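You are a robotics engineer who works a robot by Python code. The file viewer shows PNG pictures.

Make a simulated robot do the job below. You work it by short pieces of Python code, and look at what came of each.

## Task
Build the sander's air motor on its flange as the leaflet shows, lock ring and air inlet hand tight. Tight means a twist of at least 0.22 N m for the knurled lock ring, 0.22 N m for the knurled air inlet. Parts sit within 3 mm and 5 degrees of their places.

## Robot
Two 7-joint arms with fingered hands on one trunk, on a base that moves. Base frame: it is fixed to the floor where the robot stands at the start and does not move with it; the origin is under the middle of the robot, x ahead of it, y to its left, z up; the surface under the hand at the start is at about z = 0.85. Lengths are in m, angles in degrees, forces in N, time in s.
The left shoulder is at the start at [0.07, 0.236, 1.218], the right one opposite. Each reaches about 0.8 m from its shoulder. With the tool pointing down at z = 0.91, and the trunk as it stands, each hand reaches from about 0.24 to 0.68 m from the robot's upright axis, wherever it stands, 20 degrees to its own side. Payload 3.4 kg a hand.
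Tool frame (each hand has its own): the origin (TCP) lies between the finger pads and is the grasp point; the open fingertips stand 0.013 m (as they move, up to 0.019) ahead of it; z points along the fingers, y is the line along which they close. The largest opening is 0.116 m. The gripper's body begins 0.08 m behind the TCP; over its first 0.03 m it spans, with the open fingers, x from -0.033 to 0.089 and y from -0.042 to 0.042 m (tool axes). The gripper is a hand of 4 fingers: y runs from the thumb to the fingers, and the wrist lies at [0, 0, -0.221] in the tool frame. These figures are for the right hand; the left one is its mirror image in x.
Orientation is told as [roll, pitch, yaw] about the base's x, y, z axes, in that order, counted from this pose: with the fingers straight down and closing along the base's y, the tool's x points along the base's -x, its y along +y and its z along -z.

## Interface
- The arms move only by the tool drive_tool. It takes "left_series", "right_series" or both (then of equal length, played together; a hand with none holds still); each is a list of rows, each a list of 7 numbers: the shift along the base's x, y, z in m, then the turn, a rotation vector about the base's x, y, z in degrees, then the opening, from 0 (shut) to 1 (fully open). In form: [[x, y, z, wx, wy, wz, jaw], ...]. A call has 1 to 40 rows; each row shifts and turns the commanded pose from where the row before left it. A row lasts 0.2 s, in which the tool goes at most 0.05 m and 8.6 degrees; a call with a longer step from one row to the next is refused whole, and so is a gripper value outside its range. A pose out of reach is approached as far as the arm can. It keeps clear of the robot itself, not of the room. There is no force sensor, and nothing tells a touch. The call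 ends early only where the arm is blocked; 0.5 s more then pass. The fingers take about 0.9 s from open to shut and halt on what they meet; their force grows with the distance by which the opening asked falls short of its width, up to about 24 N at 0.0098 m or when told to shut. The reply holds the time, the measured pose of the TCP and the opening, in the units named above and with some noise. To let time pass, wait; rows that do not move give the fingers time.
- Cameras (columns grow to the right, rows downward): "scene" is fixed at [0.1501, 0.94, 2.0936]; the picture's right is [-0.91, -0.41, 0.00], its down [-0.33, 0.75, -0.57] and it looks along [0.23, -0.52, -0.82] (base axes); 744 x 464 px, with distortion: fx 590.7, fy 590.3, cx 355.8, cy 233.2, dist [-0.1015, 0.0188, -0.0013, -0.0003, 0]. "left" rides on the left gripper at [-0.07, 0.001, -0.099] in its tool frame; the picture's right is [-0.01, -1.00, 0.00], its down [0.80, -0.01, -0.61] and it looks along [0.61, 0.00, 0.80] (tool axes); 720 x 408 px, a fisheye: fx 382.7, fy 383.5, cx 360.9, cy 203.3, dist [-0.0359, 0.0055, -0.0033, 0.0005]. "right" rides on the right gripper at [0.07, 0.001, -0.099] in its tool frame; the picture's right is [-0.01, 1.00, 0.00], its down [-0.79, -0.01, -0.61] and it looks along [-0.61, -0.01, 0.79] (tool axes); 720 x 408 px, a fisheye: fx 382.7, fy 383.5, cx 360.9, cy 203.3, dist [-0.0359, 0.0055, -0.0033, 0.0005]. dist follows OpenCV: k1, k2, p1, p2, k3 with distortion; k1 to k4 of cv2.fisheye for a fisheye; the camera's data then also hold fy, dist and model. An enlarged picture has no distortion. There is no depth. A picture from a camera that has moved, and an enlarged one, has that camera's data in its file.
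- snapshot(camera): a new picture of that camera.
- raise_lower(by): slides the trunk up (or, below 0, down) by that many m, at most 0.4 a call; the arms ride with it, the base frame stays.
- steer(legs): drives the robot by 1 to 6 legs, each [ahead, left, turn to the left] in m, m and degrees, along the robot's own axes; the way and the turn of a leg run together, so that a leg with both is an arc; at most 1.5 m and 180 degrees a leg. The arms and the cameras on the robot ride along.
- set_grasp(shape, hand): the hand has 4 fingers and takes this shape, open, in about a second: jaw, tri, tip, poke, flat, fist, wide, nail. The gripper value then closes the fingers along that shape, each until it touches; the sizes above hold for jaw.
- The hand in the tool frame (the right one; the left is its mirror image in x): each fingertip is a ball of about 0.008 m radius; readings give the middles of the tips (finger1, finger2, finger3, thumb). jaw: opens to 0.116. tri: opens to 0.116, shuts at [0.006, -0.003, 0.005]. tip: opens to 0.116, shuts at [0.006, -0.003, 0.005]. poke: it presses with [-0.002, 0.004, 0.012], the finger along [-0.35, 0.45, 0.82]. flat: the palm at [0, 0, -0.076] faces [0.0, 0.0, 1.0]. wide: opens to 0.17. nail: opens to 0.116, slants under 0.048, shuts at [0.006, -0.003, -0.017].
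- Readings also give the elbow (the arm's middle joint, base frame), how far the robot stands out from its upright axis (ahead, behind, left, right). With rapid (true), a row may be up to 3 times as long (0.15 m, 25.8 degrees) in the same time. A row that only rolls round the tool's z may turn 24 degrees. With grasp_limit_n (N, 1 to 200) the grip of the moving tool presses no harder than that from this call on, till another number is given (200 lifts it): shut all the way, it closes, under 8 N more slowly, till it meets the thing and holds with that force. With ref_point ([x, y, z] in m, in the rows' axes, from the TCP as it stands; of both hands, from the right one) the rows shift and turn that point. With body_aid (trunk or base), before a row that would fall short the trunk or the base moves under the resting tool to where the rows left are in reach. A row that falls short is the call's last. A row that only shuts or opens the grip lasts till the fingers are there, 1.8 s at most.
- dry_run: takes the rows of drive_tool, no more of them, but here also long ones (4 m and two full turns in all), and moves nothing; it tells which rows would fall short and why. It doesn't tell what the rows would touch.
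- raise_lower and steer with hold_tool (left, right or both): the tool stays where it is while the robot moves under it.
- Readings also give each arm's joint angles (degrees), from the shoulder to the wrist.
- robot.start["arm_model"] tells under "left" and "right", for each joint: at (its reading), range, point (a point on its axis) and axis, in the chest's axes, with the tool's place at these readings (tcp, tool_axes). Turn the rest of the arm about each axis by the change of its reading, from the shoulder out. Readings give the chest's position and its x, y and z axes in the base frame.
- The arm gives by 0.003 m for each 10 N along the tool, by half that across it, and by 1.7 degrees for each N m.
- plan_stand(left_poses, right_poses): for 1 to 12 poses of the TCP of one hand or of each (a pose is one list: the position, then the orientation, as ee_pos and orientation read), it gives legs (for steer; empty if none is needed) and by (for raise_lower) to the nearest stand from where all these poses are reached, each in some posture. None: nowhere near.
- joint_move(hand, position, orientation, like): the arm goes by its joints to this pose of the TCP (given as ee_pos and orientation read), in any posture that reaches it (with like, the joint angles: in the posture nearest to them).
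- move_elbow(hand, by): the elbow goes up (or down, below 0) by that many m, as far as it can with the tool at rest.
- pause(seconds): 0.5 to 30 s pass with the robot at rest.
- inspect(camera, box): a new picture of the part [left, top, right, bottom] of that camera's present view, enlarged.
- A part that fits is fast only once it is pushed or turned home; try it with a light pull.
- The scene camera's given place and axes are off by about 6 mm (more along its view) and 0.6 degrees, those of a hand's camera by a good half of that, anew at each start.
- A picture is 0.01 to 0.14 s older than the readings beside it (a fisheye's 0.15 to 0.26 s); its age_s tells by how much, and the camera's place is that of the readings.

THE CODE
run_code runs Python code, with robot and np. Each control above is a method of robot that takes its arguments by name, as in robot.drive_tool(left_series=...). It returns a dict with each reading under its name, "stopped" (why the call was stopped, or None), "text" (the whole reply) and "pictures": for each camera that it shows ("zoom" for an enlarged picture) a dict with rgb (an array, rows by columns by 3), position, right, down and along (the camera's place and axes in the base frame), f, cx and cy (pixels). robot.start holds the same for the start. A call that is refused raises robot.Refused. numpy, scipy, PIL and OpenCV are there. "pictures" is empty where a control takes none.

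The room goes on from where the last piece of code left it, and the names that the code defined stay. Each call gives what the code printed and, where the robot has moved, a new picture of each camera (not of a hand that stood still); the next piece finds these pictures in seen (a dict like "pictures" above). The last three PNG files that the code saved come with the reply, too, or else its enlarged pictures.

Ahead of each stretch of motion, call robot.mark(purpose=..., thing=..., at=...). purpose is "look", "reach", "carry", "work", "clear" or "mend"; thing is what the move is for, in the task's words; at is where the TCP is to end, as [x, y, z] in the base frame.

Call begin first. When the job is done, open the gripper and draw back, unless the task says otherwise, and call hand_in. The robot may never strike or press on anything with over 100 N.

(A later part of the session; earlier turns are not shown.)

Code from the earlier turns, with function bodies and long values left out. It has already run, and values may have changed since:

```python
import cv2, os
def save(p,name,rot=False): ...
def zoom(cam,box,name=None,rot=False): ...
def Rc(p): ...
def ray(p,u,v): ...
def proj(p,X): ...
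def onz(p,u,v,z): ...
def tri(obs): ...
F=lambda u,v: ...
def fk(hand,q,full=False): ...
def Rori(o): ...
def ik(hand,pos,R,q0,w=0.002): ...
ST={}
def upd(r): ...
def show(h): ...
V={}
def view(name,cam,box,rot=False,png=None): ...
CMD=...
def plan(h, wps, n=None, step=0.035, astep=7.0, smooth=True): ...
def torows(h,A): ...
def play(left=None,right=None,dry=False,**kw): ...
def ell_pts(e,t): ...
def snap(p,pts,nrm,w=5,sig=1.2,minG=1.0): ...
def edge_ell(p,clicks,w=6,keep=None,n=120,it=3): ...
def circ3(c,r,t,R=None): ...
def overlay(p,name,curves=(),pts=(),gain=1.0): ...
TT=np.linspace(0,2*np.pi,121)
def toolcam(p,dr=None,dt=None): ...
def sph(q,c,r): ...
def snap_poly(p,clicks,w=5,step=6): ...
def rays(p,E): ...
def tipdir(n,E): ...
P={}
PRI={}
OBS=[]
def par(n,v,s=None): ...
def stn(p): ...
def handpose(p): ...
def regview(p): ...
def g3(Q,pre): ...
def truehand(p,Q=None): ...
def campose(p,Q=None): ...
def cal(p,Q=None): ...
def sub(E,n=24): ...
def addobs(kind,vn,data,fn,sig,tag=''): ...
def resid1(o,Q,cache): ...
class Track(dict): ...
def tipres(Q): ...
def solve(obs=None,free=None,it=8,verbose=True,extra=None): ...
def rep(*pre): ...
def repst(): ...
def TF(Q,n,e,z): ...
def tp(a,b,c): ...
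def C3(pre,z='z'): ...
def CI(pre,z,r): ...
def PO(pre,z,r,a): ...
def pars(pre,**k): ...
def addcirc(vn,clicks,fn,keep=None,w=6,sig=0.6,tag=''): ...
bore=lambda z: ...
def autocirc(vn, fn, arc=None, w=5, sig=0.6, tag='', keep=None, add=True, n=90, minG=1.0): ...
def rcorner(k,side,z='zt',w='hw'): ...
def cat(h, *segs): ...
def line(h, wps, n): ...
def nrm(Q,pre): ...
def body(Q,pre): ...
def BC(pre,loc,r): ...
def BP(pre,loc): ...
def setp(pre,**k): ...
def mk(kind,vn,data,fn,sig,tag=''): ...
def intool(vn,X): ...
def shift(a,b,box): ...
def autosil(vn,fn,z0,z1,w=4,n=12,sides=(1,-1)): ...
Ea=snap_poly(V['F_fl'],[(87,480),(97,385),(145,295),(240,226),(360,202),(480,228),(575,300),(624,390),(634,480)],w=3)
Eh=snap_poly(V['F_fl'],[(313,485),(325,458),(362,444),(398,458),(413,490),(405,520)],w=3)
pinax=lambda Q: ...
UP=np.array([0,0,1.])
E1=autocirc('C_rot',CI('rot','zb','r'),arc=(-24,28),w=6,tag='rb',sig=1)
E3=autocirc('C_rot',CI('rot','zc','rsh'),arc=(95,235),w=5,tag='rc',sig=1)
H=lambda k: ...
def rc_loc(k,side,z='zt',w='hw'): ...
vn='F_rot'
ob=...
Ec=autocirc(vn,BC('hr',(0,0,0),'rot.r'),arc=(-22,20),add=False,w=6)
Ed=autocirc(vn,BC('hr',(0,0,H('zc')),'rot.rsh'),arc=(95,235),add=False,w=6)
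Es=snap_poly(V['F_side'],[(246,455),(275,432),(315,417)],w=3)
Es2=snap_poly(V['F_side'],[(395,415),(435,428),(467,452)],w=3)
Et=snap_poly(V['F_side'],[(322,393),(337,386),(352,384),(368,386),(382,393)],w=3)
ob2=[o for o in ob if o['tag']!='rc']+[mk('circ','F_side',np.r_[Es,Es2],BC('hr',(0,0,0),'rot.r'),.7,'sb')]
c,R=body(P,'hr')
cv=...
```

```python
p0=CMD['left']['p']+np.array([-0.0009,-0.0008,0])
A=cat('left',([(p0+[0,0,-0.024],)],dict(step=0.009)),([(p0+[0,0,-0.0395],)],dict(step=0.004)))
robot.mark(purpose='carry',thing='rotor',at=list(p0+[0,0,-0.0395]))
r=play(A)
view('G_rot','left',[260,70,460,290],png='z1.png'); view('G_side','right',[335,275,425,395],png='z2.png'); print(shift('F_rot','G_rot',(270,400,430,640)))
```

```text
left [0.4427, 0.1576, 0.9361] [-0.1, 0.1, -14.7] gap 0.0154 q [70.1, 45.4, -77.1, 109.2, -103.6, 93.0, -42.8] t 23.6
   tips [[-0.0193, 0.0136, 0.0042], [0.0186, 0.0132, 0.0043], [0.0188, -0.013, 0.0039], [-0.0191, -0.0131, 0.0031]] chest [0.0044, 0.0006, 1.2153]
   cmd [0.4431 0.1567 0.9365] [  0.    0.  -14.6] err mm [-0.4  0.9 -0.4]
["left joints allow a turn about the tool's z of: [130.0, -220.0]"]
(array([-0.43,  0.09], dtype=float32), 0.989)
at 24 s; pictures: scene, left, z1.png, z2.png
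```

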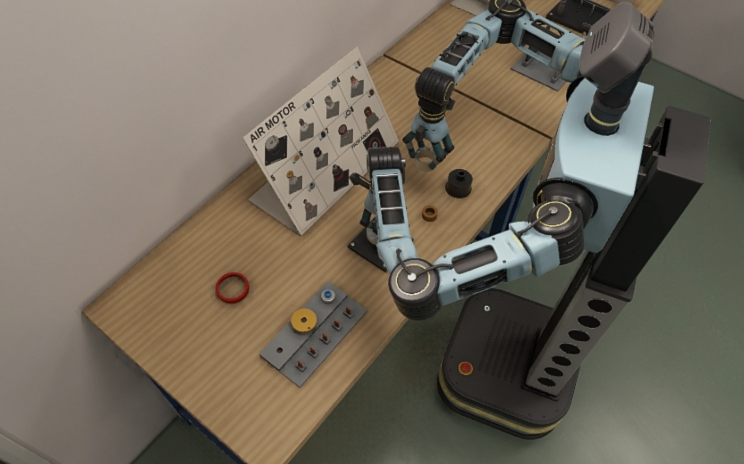

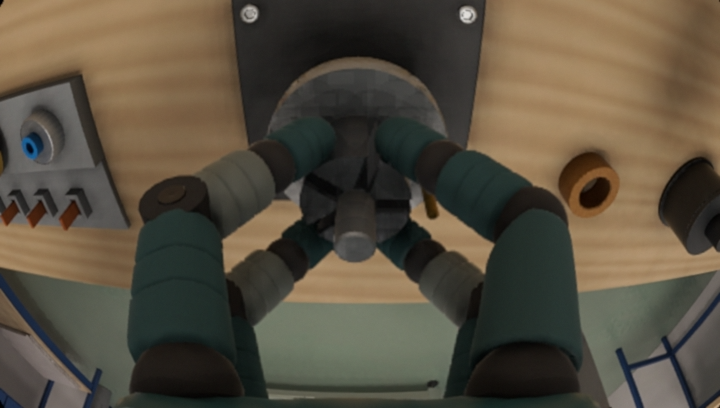

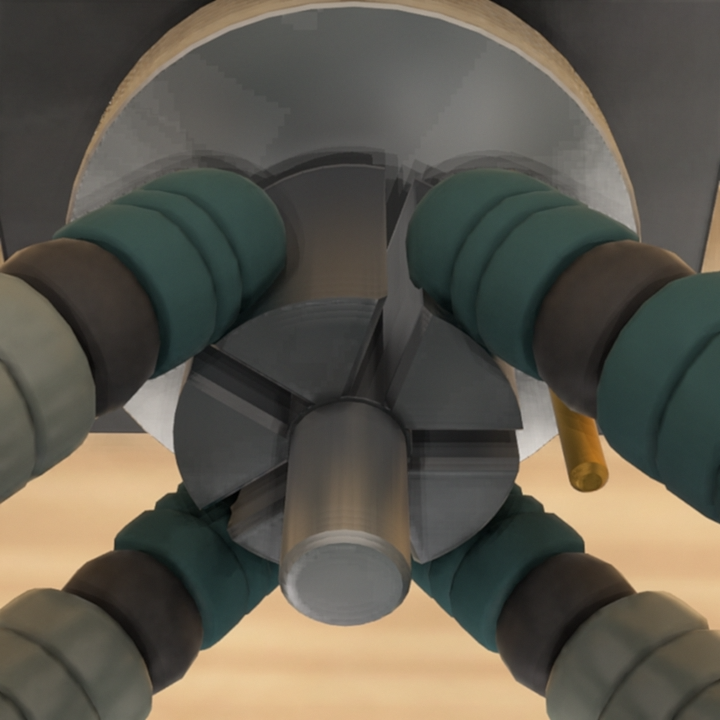

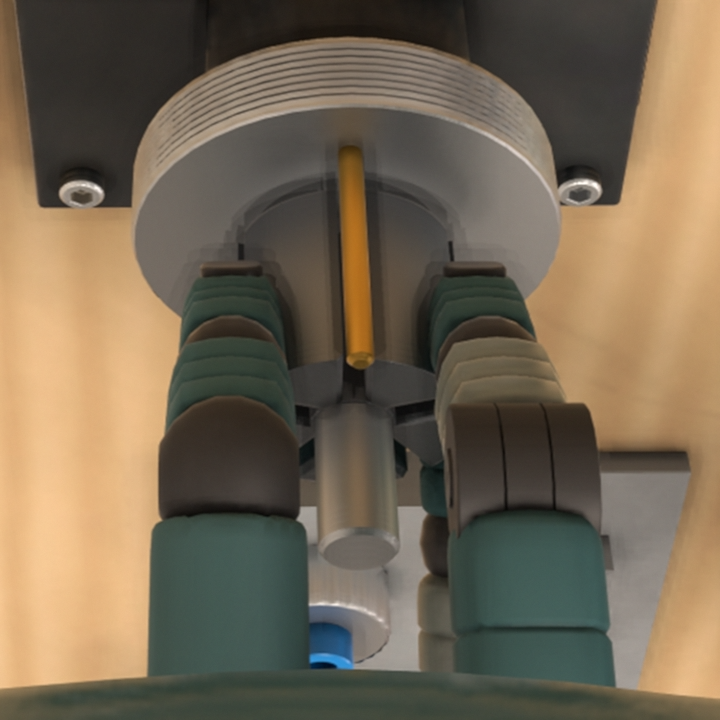

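```python
pl=CMD['left']['p'].copy()
A=cat('left',([(pl+[0,0,-0.0005],None,0.3)],dict(n=3)),([(pl+[0,0,0.05],)],dict(step=0.025)))
robot.mark(purpose='clear',thing='rotor',at=list(pl+[0,0,0.05]))
r=play(A)
view('H_rot','left',[270,25,450,190],png='z1.png'); view('H_side','right',[335,275,425,395],png='z2.png')
v4=TF(P,P['van.n0'],P['van.e0']-168,960)/1000
A=plan('left',[([0.445,0.22,1.0],),(v4,-14.5,0.3)],step=0.035)
B=cat('right',([(None,)],dict(n=3)),([([0.4441,0.158,1.002],81.3),([0.4441,0.158,0.984],81.3)],dict(step=0.025,smooth=False)))
print(v4,len(A),len(B)); play(A,B,dry=True)
```

```text
left [0.4422, 0.1574, 0.9858] [-0.1, 0.0, -14.7] gap 0.0342 q [74.5, 45.4, -73.6, 110.3, -98.5, 98.5, -41.8] t 26.4
   tips [[-0.0189, 0.0266, 0.0038], [0.0191, 0.0258, 0.0057], [0.0189, -0.0263, 0.0039], [-0.0182, -0.0254, 0.0052]] chest [0.0043, 0.0005, 1.2153]
   cmd [0.4431 0.1567 0.9865] [  0.    0.  -14.6] err mm [-0.9  0.7 -0.7]
["left joints allow a turn about the tool's z of: [130.0, -220.0]"]
[0.4358 0.372  0.96  ] 8 13
every row is in reach
at 26 s; pictures: scene, left, z1.png, z2.png
```

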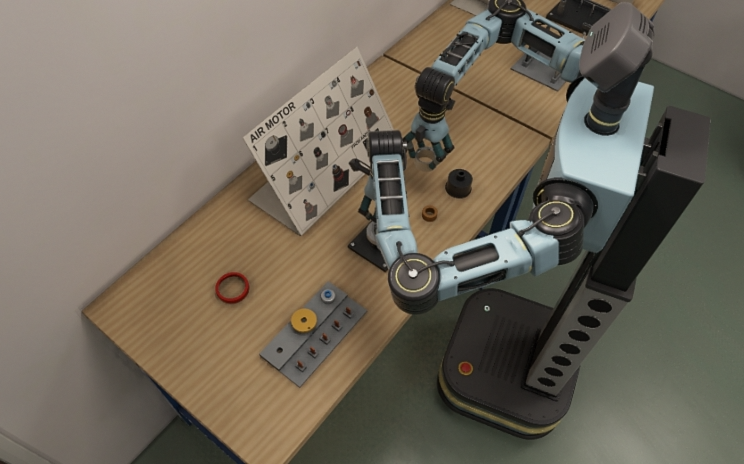

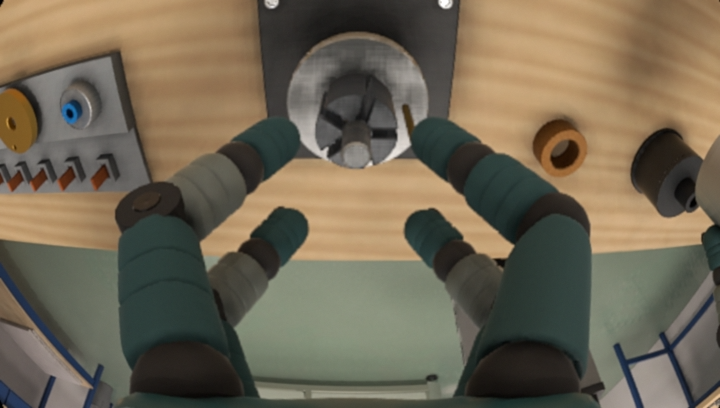

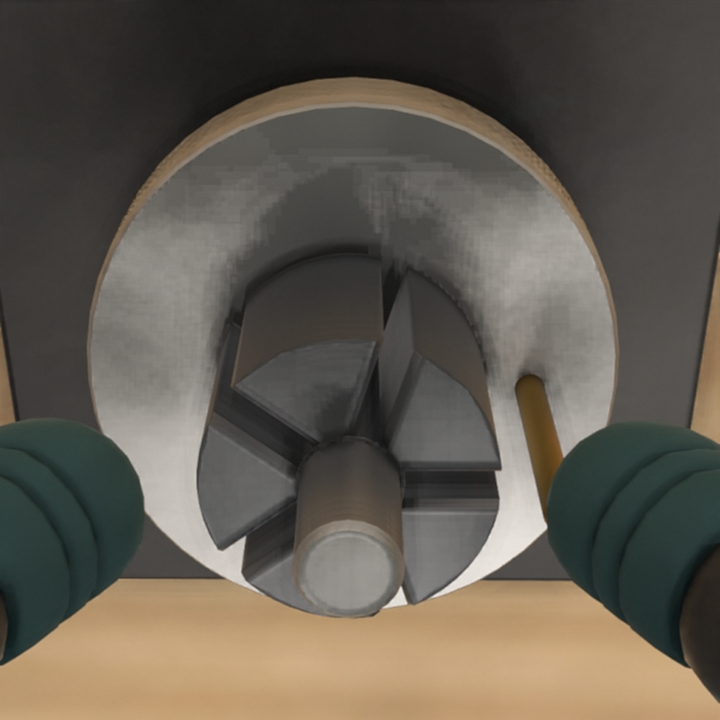

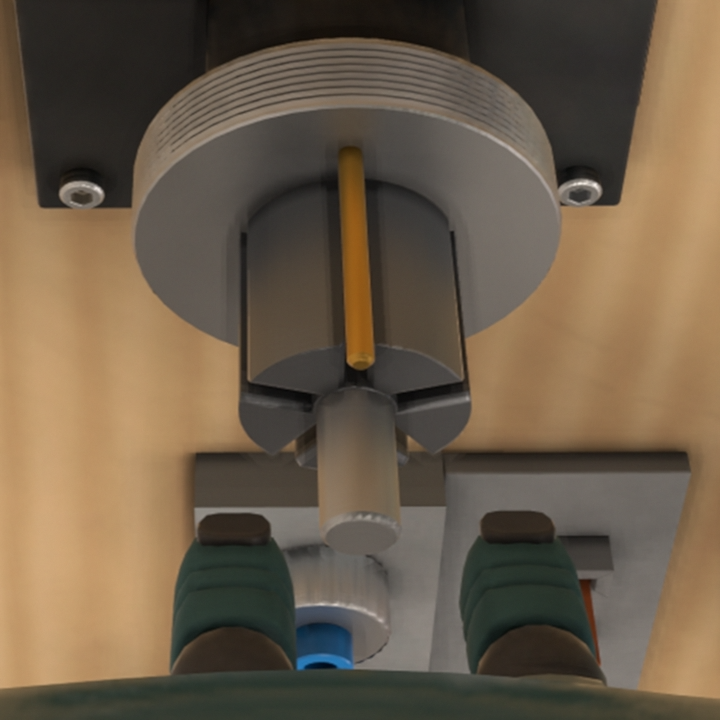

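```python
view('H_sl','left',[520,105,600,190]); view('H_ho','left',[620,115,715,230]); view('H_v','left',[0,150,130,210]); view('H_in','left',[45,65,115,140])
robot.mark(purpose='carry',thing='cylinder',at=[0.4441,0.158,0.984])
r=play(A,B)
view('I_cyl','right',[240,20,480,290],png='z1.png'); view('I_S','scene',[330,185,430,255],png='z2.png'); view('I_v','left',[250,60,430,170],png='z3.png')
```

```text
left [0.4349, 0.3717, 0.9589] [-0.1, 0.0, -14.7] gap 0.0342 q [70.5, 77.2, -74.0, 107.7, -95.0, 88.3, -74.6] t 30.6
   tips [[-0.0189, 0.0266, 0.0038], [0.0191, 0.0258, 0.0057], [0.0189, -0.0263, 0.0039], [-0.0182, -0.0254, 0.0052]] chest [0.0046, 0.0018, 1.215]
   cmd [0.4358 0.372  0.96  ] [  0.    0.  -14.5] err mm [-0.9 -0.3 -1.1]
right [0.4438, 0.1558, 0.9842] [-0.1, -0.1, 80.8] gap 0.0418 q [91.7, -17.2, -94.1, 55.7, 93.8, -86.9, -98.2] t 30.6
   tips [[0.0186, 0.0283, 0.0037], [-0.019, 0.0288, 0.0046], [-0.0187, -0.0291, 0.0042], [0.0188, -0.0282, 0.0044]] chest [0.0046, 0.0018, 1.215]
   cmd [0.4441 0.158  0.984 ] [ 0.   0.  81.3] err mm [-0.3 -2.2  0.2]
["left joints allow a turn about the tool's z of: [90.0, -240.0]", "right joints allow a turn about the tool's z of: [270.0, -70.0]"]
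at 31 s; pictures: scene, right, left, z1.png, z2.png, z3.png
```

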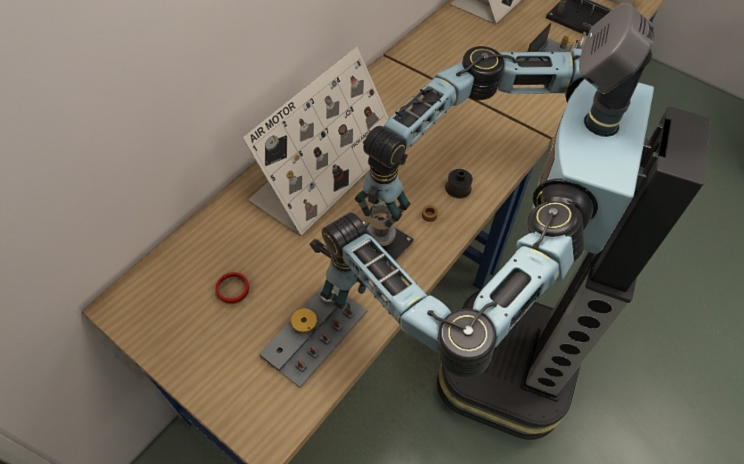

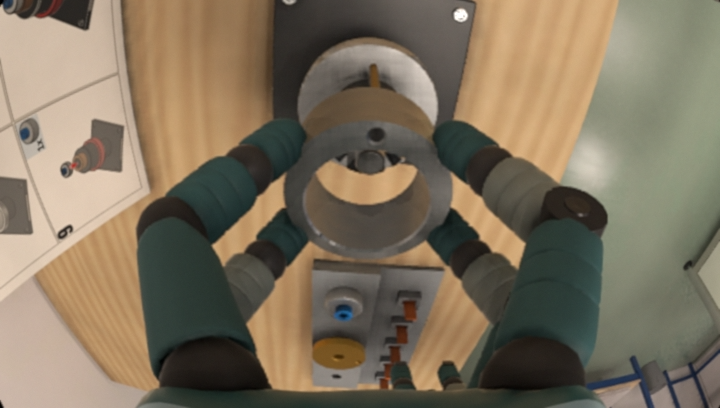

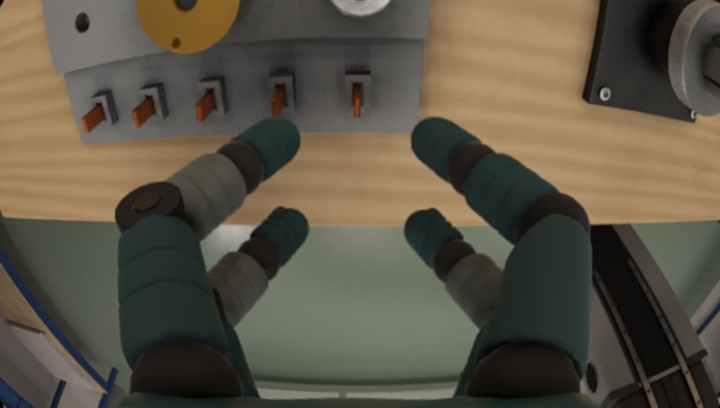

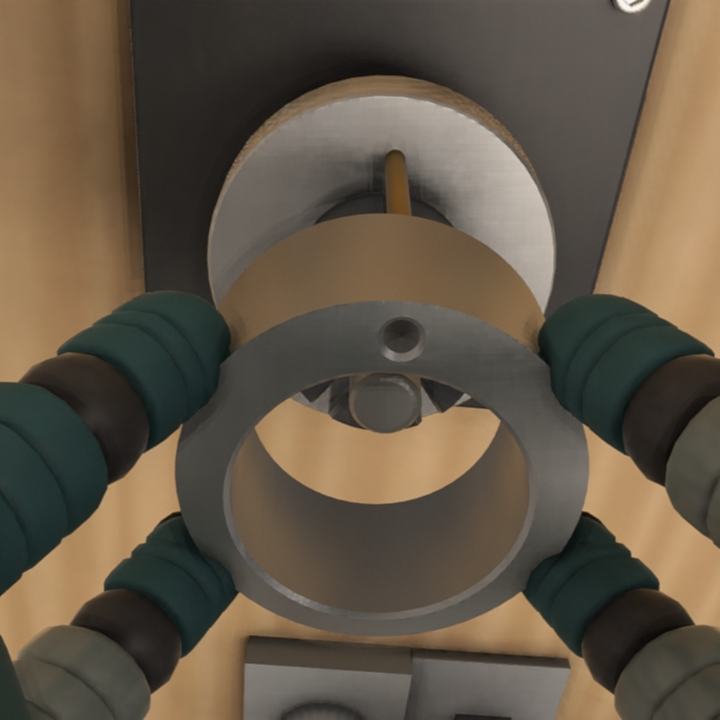

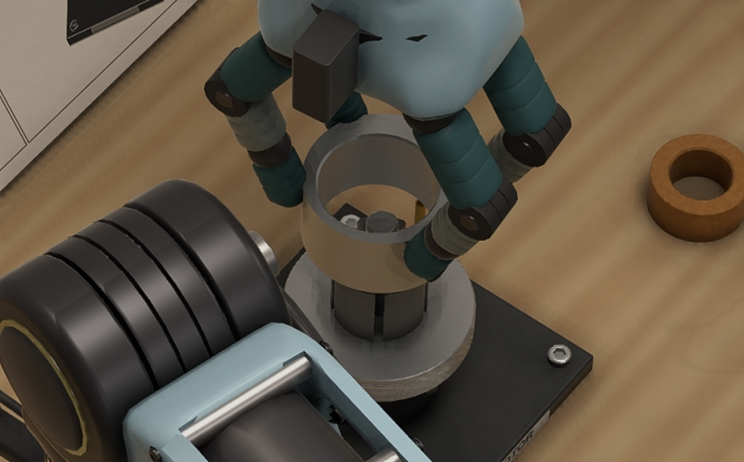

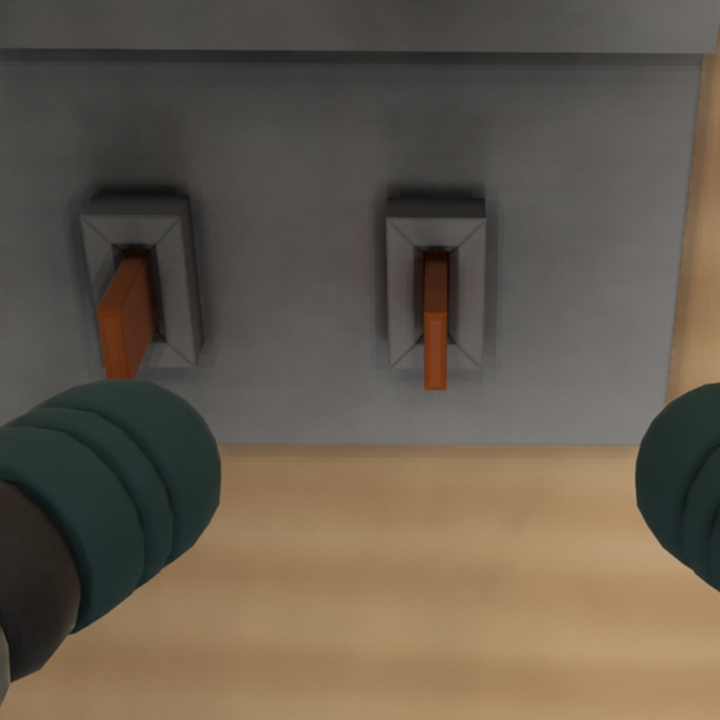

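```python
view('I_fl','right',[295,30,445,150]); view('I_c2','right',[275,80,465,265]); view('I_Lside','left',[660,0,720,120],png='z3.png')
vn='I_cyl'; setp('hc',x=444,y=157,z=986,nx=0,ny=0,a=255)
regview(V[vn])
f1=mk('circ',vn,sub(snap_poly(V[vn],[(209,280),(215,215),(262,140),(320,105),(382,95),(450,108),(505,145),(545,210),(553,280)],w=3)),CI('fl','z','r'),.6,'fl')
f2=mk('sil',vn,np.r_[snap_poly(V[vn],[(384,165),(386,185),(387,208)],w=3,step=8),snap_poly(V[vn],[(406,165),(409,185),(411,208)],w=3,step=8)],pinax,.7,'pins')
f3=mk('pt',vn,(384,402),lambda Q:np.array([Q['fl.x'],Q['fl.y'],Q['fl.z']+49.5]),3,'shaft')
OBS+= [f1,f2]
ob=[mk('circ',vn,sub(snap_poly(V[vn],[(240,348),(310,311),(382,300),(455,313),(525,352)],w=4)),BC('hc',(0,0,0),'cyl.r'),.6,'top'),
    mk('circ',vn,sub(snap_poly(V[vn],[(245,596),(310,626),(382,636),(450,627),(515,598)],w=4)),BC('hc',(0,0,0),'cyl.r'),.6,'top2'),
    mk('circ',vn,sub(snap_poly(V[vn],[(235,278),(305,227),(382,213),(460,229),(530,282)],w=4)),BC('hc',(0,0,-29.5),'cyl.r'),1,'bot'),
    mk('pt',vn,(403,340),BP('hc',(23.83,0,0)),1)]
solve(OBS+ob); rep('hc')
def more(ob,vn,fn,sig=.6,**k):
    E=autocirc(vn,fn,add=False,**k); ob.append(mk('circ',vn,sub(E,30),fn,sig,'auto')); return E
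E1=more(ob,'I_c2',BC('hc',(-3.01,0,0),'cyl.ri'),w=3)
E2=more(ob,'I_c2',BC('hc',(23.83,0,0),'cyl.hrad'),w=3,n=30)
E3=more(ob,'I_c2',BC('hc',(0,0,0),'cyl.r'),w=3,arc=[(225,300),(45,115),(-12,15),(150,180)])
E4=autocirc('I_fl',CI('fl','z','r'),arc=(175,345),w=3)
autocirc('H_rot',CI('fl','z','r'),arc=(-110,80),w=6)
E5=more(ob,'I_S',BC('hc',(0,0,-30),'cyl.r'),w=4,arc=(20,130),sig=1)
E6=more(ob,'I_S',BC('hc',(0,0,0),'cyl.r'),w=4,arc=(10,130),sig=1)
solve(OBS+ob); rep('hc','fl'); c,R=body(P,'hc')
print('centre at bottom',c-R[:,2]*30-C3('fl')(P),'hole-pin',c+R@[23.83,0,-30]-PO('fl','zp','pr','pa')(P),intool(vn,c),truehand(V[vn])[0])
cv=[circ3((c+R[:,2]*z)/1000,r/1000,TT,R) for z,r in ((0,29),(-30,29))]+[circ3(C3('fl')(P)/1000,P['fl.r']/1000,TT)]
overlay(cal('I_c2'),'z1.png',cv,[E1,E2,E3],1.3); overlay(cal('I_S'),'z2.png',cv,[E5,E6],1.3)
```

```text
rms/sig 0.66 bad: ["s_tray:('n2', 'e2', 'zU'):2.4", "r_tray:('n1', 'e2', 'zT'):3.3", 'C_rot:rc(1, -1):4.5', 'B_rot:rb:1.7']
hc.x=444.79(0.33)  hc.y=156.82(0.35)  hc.z=983.78(0.53)  hc.nx=-0.35(0.12)  hc.ny=0.06(0.09)  hc.a=254.96(0.33)
rms/sig 1.15 bad: ["s_tray:('n2', 'e2', 'zU'):2.5", "r_tray:('n1', 'e2', 'zT'):3.3", 'B_rot:rb:1.7', 'I_fl::1.1', 'H_rot::3.2', 'I_S:auto:1.8']
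hc.x=444.77(0.32)  hc.y=156.51(0.30)  hc.z=984.19(0.45)  hc.nx=-0.30(0.08)  hc.ny=-0.12(0.08)  hc.a=255.41(0.09)
fl.x=444.23(0.31)  fl.y=157.43(0.29)  fl.z=910.36(0.44)  fl.r=35.39(0.03)  fl.rh=7.05(0.02)  fl.pr=24.11(0.15)  fl.pa=-104.95(0.12)  fl.zp=947.26(0.48)  fl.rp=1.95(0.02)
centre at bottom [ 0.689  -0.861  43.8281] hole-pin [ 0.9051 -0.6322  6.8492] [ 0.0968  0.0853 -0.6021] [0.4449 0.1566 0.9836]
at 31 s; pictures: z3.png, z1.png, z2.png
```

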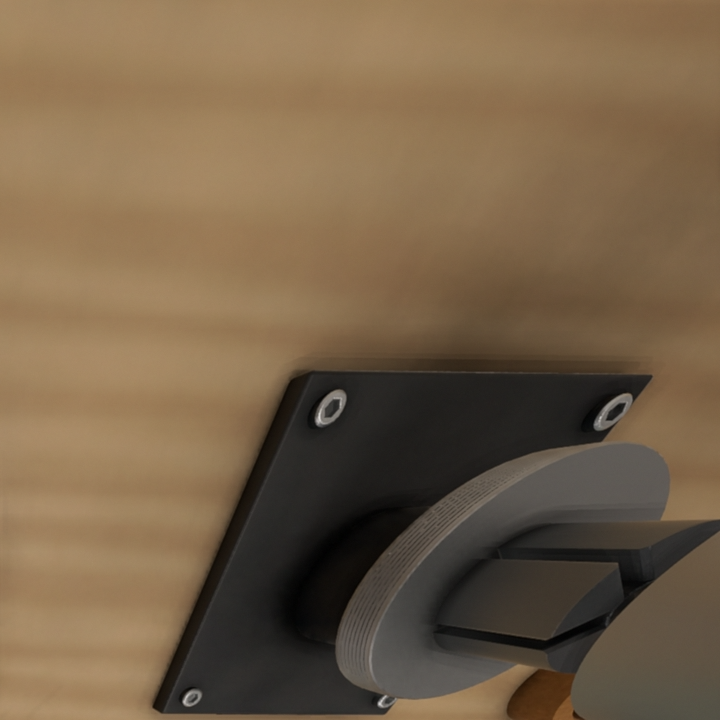

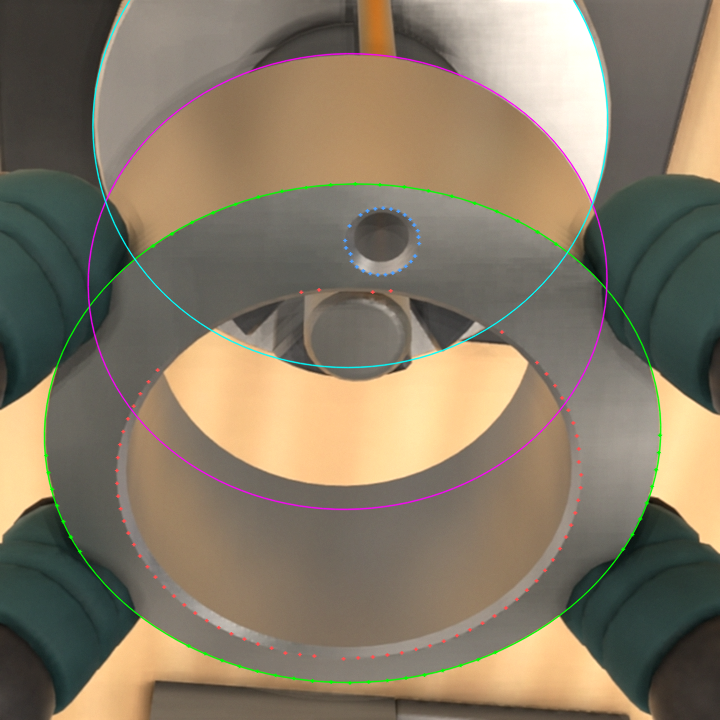

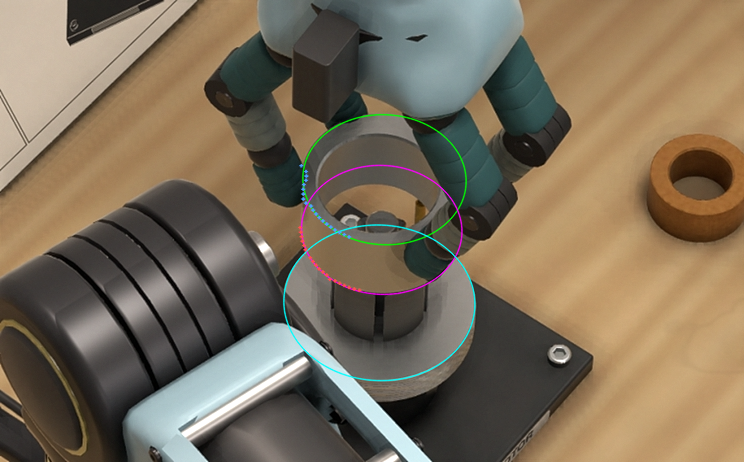

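```python
OBS[:]=[o for o in OBS if not(o['v'] in('H_rot','I_fl') and o['k']=='circ')]
ob=[o for o in ob if not (o['v']=='I_S')]+[mk('circ','I_S',E5,BC('hc',(0,0,-30),'cyl.r'),1)]
solve(OBS+ob); rep('hc','fl'); c,R=body(P,'hc')
d1=c-R[:,2]*30-C3('fl')(P); d2=c+R@[23.83,0,-30]-PO('fl','zp','pr','pa')(P); print(d1,d2)
d=(d1+d2)/2; assert np.linalg.norm(d[:2])<2
p0=CMD['right']['p']-np.array([d[0],d[1],0])/1000
B=cat('right',([(p0+[0,0,-0.003],)],dict(n=2)),([(p0+[0,0,-0.02],)],dict(step=0.004)))
robot.mark(purpose='carry',thing='cylinder',at=list(p0+[0,0,-0.0435]))
r=play(None,B)
view('J_cyl','right',[240,20,480,290],png='z1.png'); view('J_S','scene',[330,185,430,255],png='z2.png'); print(shift('I_cyl','J_cyl',(330,290,470,375)))
```

```text
rms/sig 0.69 bad: ["s_tray:('n2', 'e2', 'zU'):2.5", "r_tray:('n1', 'e2', 'zT'):3.3", 'C_rot:rc(1, -1):4.5', 'B_rot:rb:1.7']
hc.x=444.84(0.33)  hc.y=156.56(0.31)  hc.z=984.39(0.49)  hc.nx=-0.29(0.09)  hc.ny=-0.06(0.08)  hc.a=255.40(0.09)
fl.x=444.24(0.32)  fl.y=157.38(0.30)  fl.z=910.33(0.46)  fl.r=35.36(0.04)  fl.rh=7.04(0.02)  fl.pr=24.06(0.15)  fl.pa=-104.90(0.12)  fl.zp=947.21(0.50)  fl.rp=1.95(0.02)
[ 0.7527 -0.7822 44.0539] [ 0.9318 -0.5958  7.1258]
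right [0.4425, 0.1564, 0.9642] [-0.1, 0.0, 80.8] gap 0.0418 q [89.5, -17.7, -95.4, 55.2, 92.3, -85.3, -98.1] t 32.8
   tips [[0.0186, 0.0283, 0.0037], [-0.019, 0.0288, 0.0046], [-0.0187, -0.0291, 0.0042], [0.0188, -0.0282, 0.0044]] chest [0.0047, 0.0017, 1.215]
   cmd [0.4433 0.1587 0.964 ] [ 0.   0.  81.3] err mm [-0.8 -2.3  0.2]
["right joints allow a turn about the tool's z of: [270.0, -70.0]"]
(array([-0.09, -0.03], dtype=float32), 0.989)
at 33 s; pictures: scene, right, z1.png, z2.png
```

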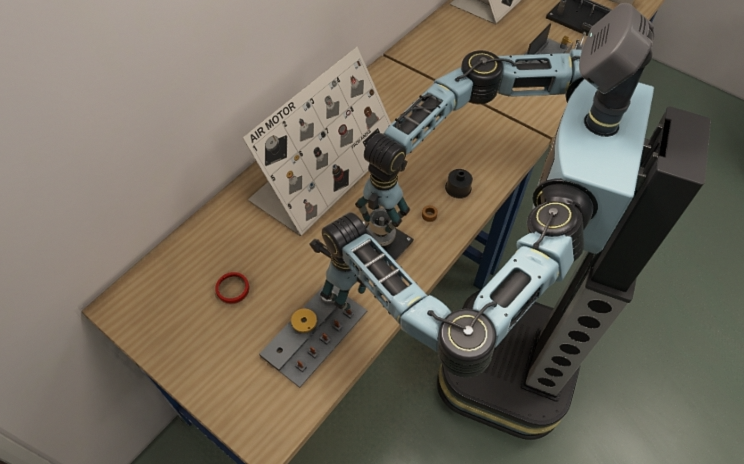

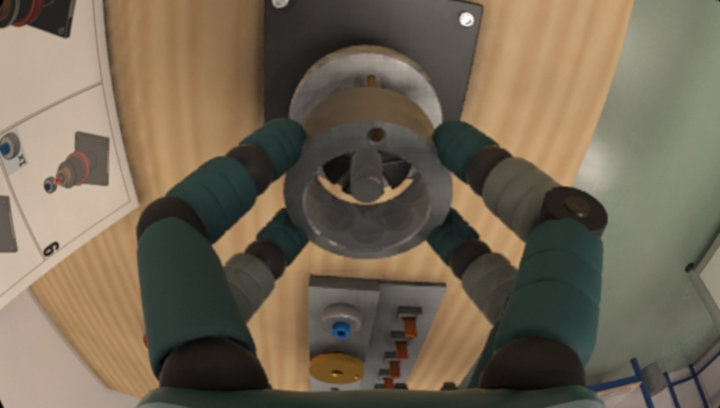

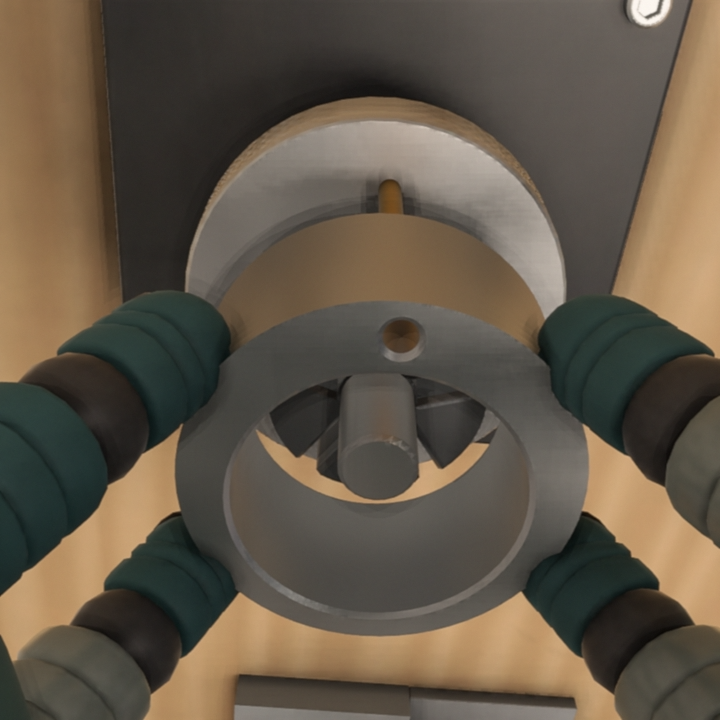

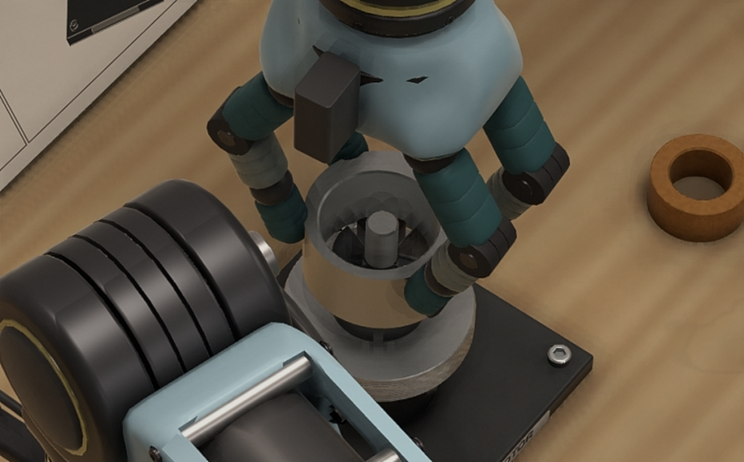

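```python
p1=CMD['right']['p']+[0,0,-0.0238]
B=plan('right',[(p1,)],step=0.006)
robot.mark(purpose='carry',thing='cylinder',at=list(p1))
r=play(None,B)
view('K_cyl','right',[240,20,480,290],png='z1.png'); s=shift('I_cyl','K_cyl',(330,290,470,320)); print(s)
if abs(s[0][1])<6:
    robot.mark(purpose='clear',thing='cylinder',at=list(p1+[0,0,0.05]))
    B=cat('right',([(None,None,0.55)],dict(n=3)),([(p1+[0,0,0.05],None,0.6)],dict(step=0.025)))
    r=play(None,B)
    view('L_cyl','right',[280,30,455,210],png='z2.png'); view('L_S','scene',[330,185,430,255],png='z3.png')
```

```text
right [0.4434, 0.1572, 0.9408] [-0.1, -0.1, 80.8] gap 0.0418 q [86.7, -18.1, -96.8, 54.2, 90.6, -83.3, -98.4] t 35.4
   tips [[0.0186, 0.0283, 0.0037], [-0.019, 0.0288, 0.0046], [-0.0187, -0.0291, 0.0042], [0.0188, -0.0282, 0.0044]] chest [0.0049, 0.0016, 1.215]
   cmd [0.4433 0.1587 0.9402] [ 0.   0.  81.3] err mm [ 0.1 -1.5  0.6]
["right joints allow a turn about the tool's z of: [270.0, -70.0]"]
(array([-0.78, -0.11], dtype=float32), 0.797)
right [0.4423, 0.1579, 0.9914] [-0.1, -0.1, 80.8] gap 0.0692 q [91.2, -17.4, -92.1, 55.7, 92.2, -88.5, -97.9] t 38.6
   tips [[0.0196, 0.042, 0.0049], [-0.019, 0.0418, 0.0051], [-0.0188, -0.0423, 0.0048], [0.0176, -0.0428, 0.0049]] chest [0.0042, 0.0017, 1.215]
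   cmd [0.4433 0.1587 0.9902] [ 0.   0.  81.3] err mm [-1.  -0.8  1.2]
["right joints allow a turn about the tool's z of: [270.0, -70.0]"]
at 39 s; pictures: scene, right, z1.png, z2.png, z3.png
```

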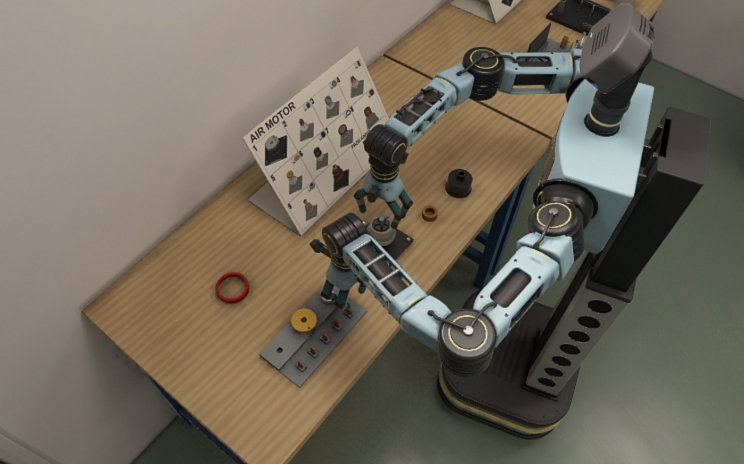

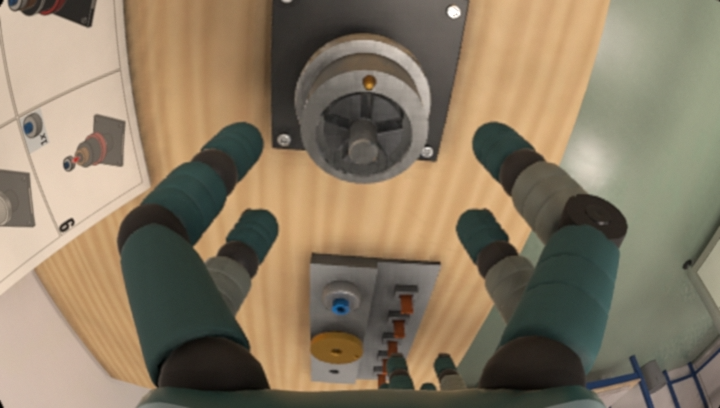

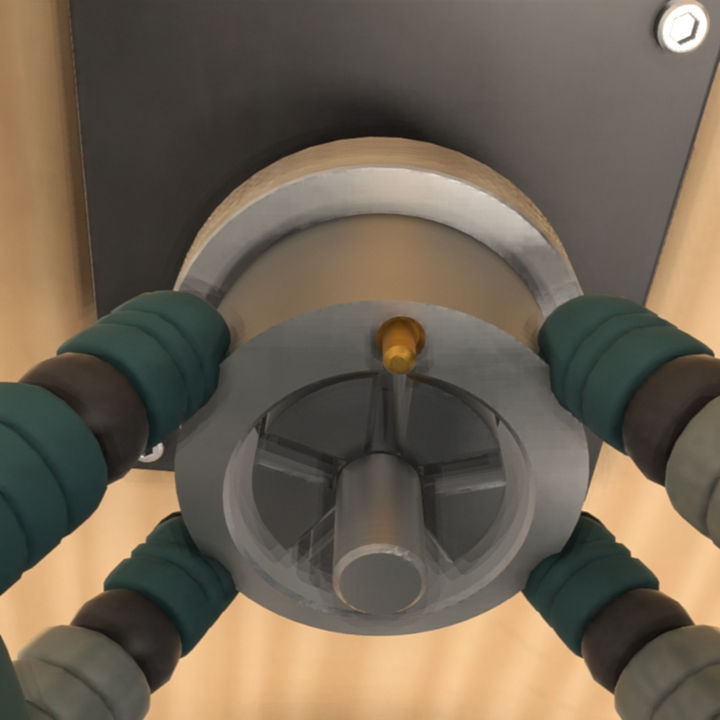

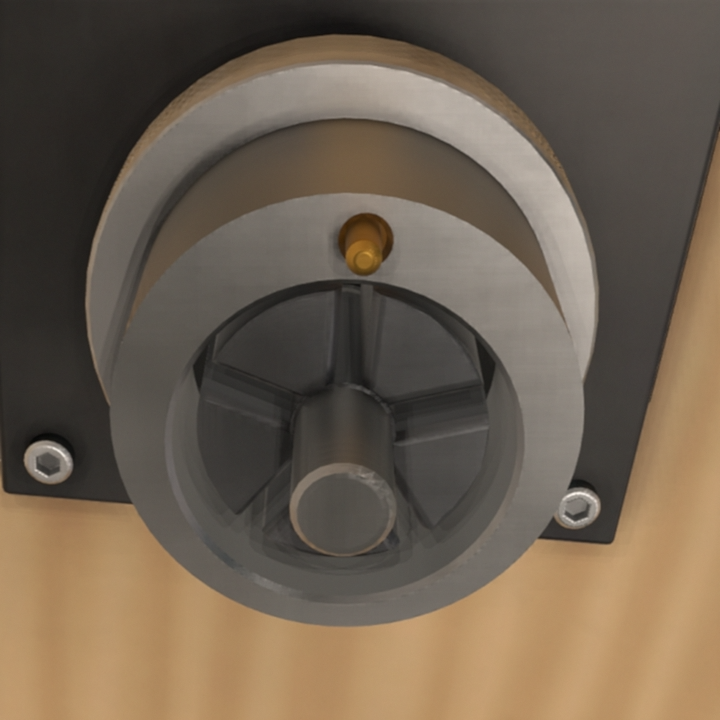

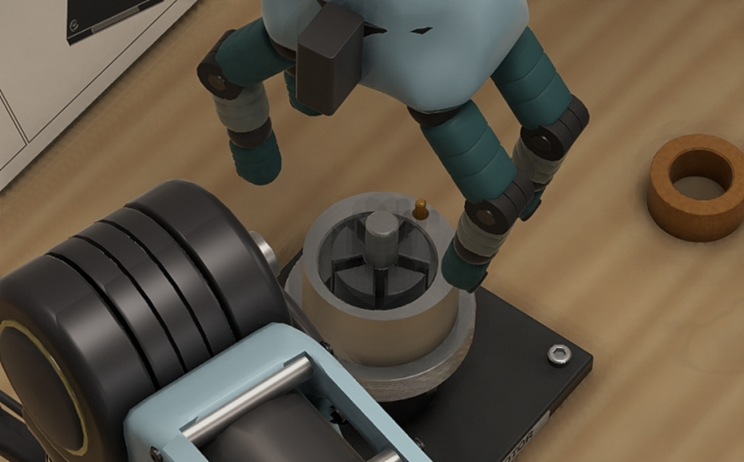

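```python
view('I_v2','left',[70,65,250,145],png='z1.png'); view('I_v4','left',[325,65,395,130],png='z2.png')
pars('as',x=444.2,y=157.4,z=940.3)
addcirc('L_cyl',[(110,420),(350,192),(583,410),(348,626),(180,258),(520,560)],lambda Q:(C3('as')(Q),Q['cyl.r']),w=3,tag='as')
addobs('pt','L_cyl',(364,260),PO('fl','zp','pr','pa'),1.5,'pin')
autocirc('L_S',lambda Q:(C3('as')(Q),Q['cyl.r']),arc=[(-60,140)],w=3,tag='as',sig=1)
def holder(k,a,b): return lambda Q:TF(Q,Q['van.nh']+a*Q['van.hl'],Q['van.eh']+k*Q['van.de']+b*Q['van.hw'],Q['van.zh'])
pars('van',nh=329.6,eh=636.9,hl=10.8,hw=6.8,zh=865)
for vn,k,lst in [('A_v',0,[(100,302),(230,302),(105,485)]),('B_v',0,[(62,268),(212,269),(67,454)]),('A_v',1,[(502,302),(632,302),(491,484)]),('B_v',1,[(522,270),(669,272),(501,455)]),('I_v',4,[(386,217),(487,219),(391,367)]),('I_v',3,[(80,213),(182,215)])]:
    for uv,(a,b) in zip(lst,[(1,1),(1,-1),(-1,1)]): addobs('pt',vn,uv,holder(k,a,b),1.5,'hold')
solve(); rep('van','as','fl','left','right')
robot.mark(purpose='reach',thing='vane',at=[0.4358,0.372,0.886])
r=upd(robot.set_grasp(shape='tip',hand='left')); show('left'); CMD['left']['j']=1.0
save(robot.snapshot(camera='left')['pictures']['left'],'z3.png')
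```

```text
rms/sig 0.66 bad: ["s_tray:('n2', 'e2', 'zU'):2.5", "r_tray:('n1', 'e2', 'zT'):3.3", 'C_rot:rc(1, -1):4.5', 'B_rot:rb:1.7']
van.n0=329.94(0.93)  van.e0=636.83(0.69)  van.de=-41.97(0.13)  van.w=10.26(0.11)  van.t=2.97(0.08)  van.z=885.07(0.65)  van.nh=329.77(0.91)  van.eh=636.82(0.69)  van.hl=10.89(0.06)  van.hw=6.79(0.05)  van.zh=864.81(0.70)
as.x=444.17(0.31)  as.y=157.37(0.31)  as.z=940.50(0.50)
fl.x=444.55(0.29)  fl.y=157.23(0.29)  fl.z=910.73(0.46)  fl.r=35.25(0.05)  fl.rh=7.02(0.02)  fl.pr=24.02(0.15)  fl.pa=-104.94(0.12)  fl.zp=947.54(0.50)  fl.rp=1.94(0.02)
left.tx=-4.06(0.40)  left.rx=0.25(0.08)  left.ty=-1.18(0.32)  left.ry=0.17(0.08)  left.tz=-2.72(0.44)  left.rz=-0.02(0.08)
right.tx=6.90(0.30)  right.rx=-0.08(0.05)  right.ty=-2.67(0.26)  right.ry=0.09(0.05)  right.tz=-4.78(0.40)  right.rz=-0.39(0.06)
left [0.4347, 0.3718, 0.959] [-0.1, 0.0, -14.7] gap 0.1154 q [70.5, 77.2, -74.0, 107.6, -95.0, 88.3, -74.7] t 39.5
   tips [[-0.0196, 0.0653, 0.0051], [0.0183, 0.0654, 0.0049], [0.0183, -0.065, 0.0047], [-0.0183, -0.0661, 0.0049]] chest [0.0042, 0.0017, 1.215]
at 40 s; pictures: scene, left, z1.png, z2.png, z3.png
```

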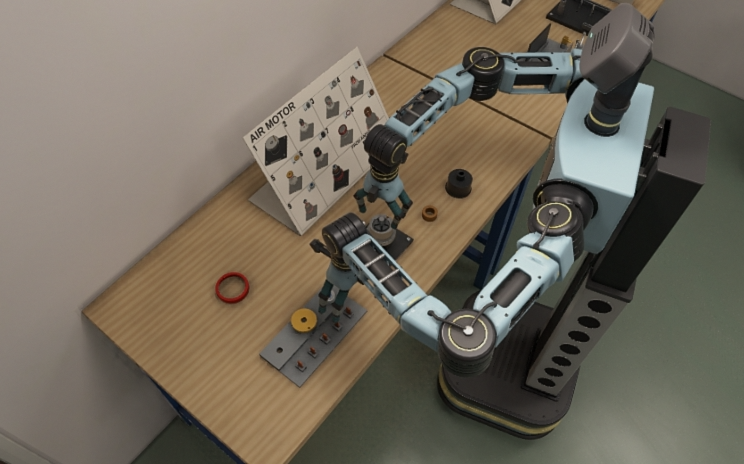

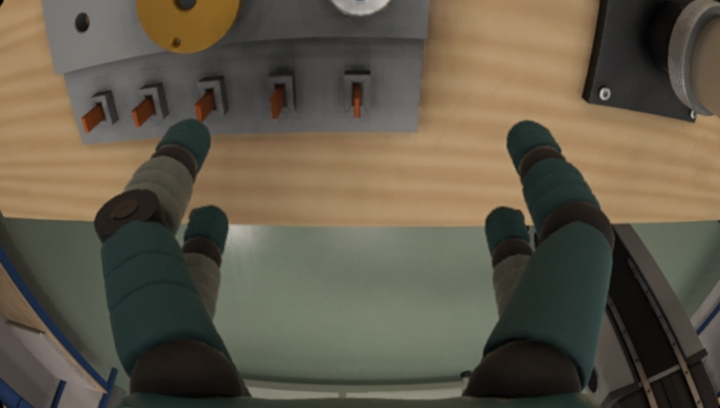

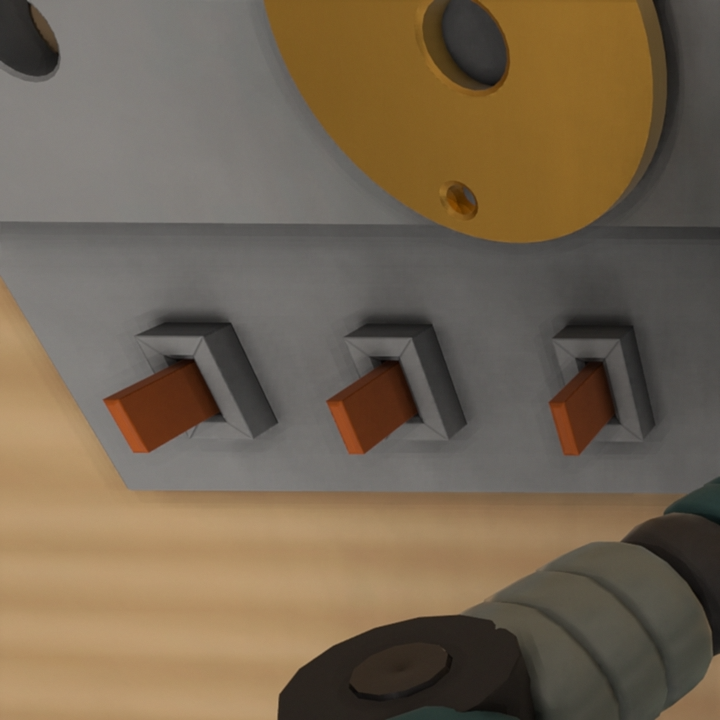

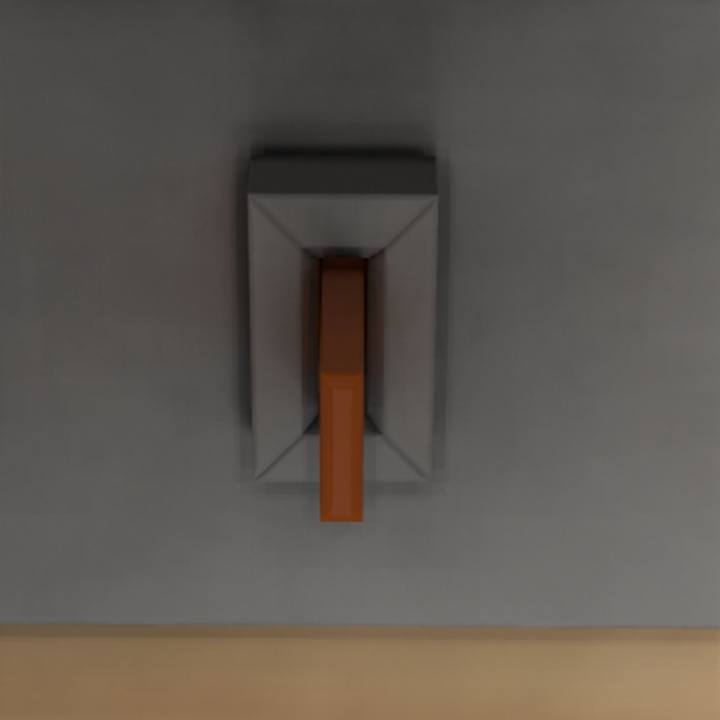

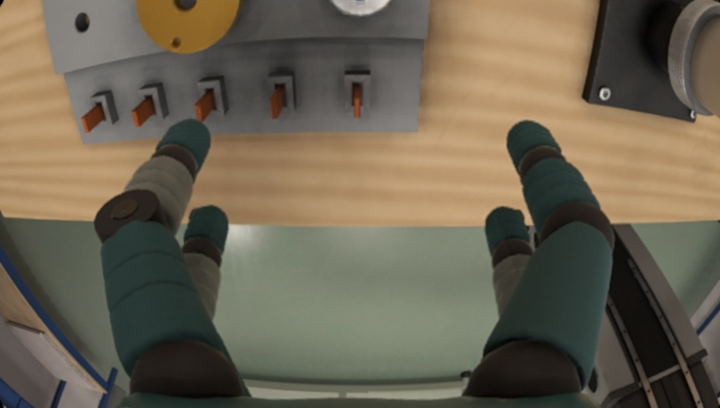

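```python
off=truehand(V['I_v'])[0]-CMD['left']['p']; print(off*1000)
pv=TF(P,P['van.nh']-19,P['van.eh']+4*P['van.de'],912)/1000
B=plan('right',[([0.43,0.10,1.0],80),([0.403,-0.03,0.985],75.4,0.85)],step=0.03)
A=plan('left',[(pv-off,-14.45,0.15)],n=len(B))
robot.mark(purpose='reach',thing='vane',at=list(pv))
r=play(A,B)
view('M_v','left',[270,70,450,250],png='z1.png'); view('M_side','right',[330,280,430,390],png='z2.png')
```

```text
[ 0.5295  0.0426 -1.1503]
left [0.4179, 0.377, 0.9124] [-0.2, 0.0, -14.7] gap 0.0174 q [65.4, 79.8, -77.3, 109.5, -97.9, 80.5, -74.8] t 41.8
   tips [[-0.0191, 0.0171, 0.0049], [0.0194, 0.018, 0.0046], [0.0183, -0.0172, 0.0051], [-0.0187, -0.017, 0.0053]] chest [0.004, 0.0025, 1.2155]
   cmd [0.4175 0.3764 0.9132] [  0.     0.   -14.45] err mm [ 0.4  0.6 -0.8]
right [0.4002, -0.0319, 0.9861] [0.2, -0.2, 75.5] gap 0.1002 q [92.1, 26.0, -93.2, 108.2, 91.0, -86.9, -83.3] t 41.8
   tips [[0.0192, 0.0578, 0.0053], [-0.0192, 0.0566, 0.0044], [-0.0179, -0.0568, 0.0048], [0.018, -0.0578, 0.0057]] chest [0.004, 0.0025, 1.2155]
   cmd [ 0.403 -0.03   0.985] [ 0.   0.  75.4] err mm [-2.8 -1.9  1.1]
["left joints allow a turn about the tool's z of: [90.0, -240.0]", "right joints allow a turn about the tool's z of: [250.0, -80.0]"]
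at 42 s; pictures: scene, right, left, z1.png, z2.png
```

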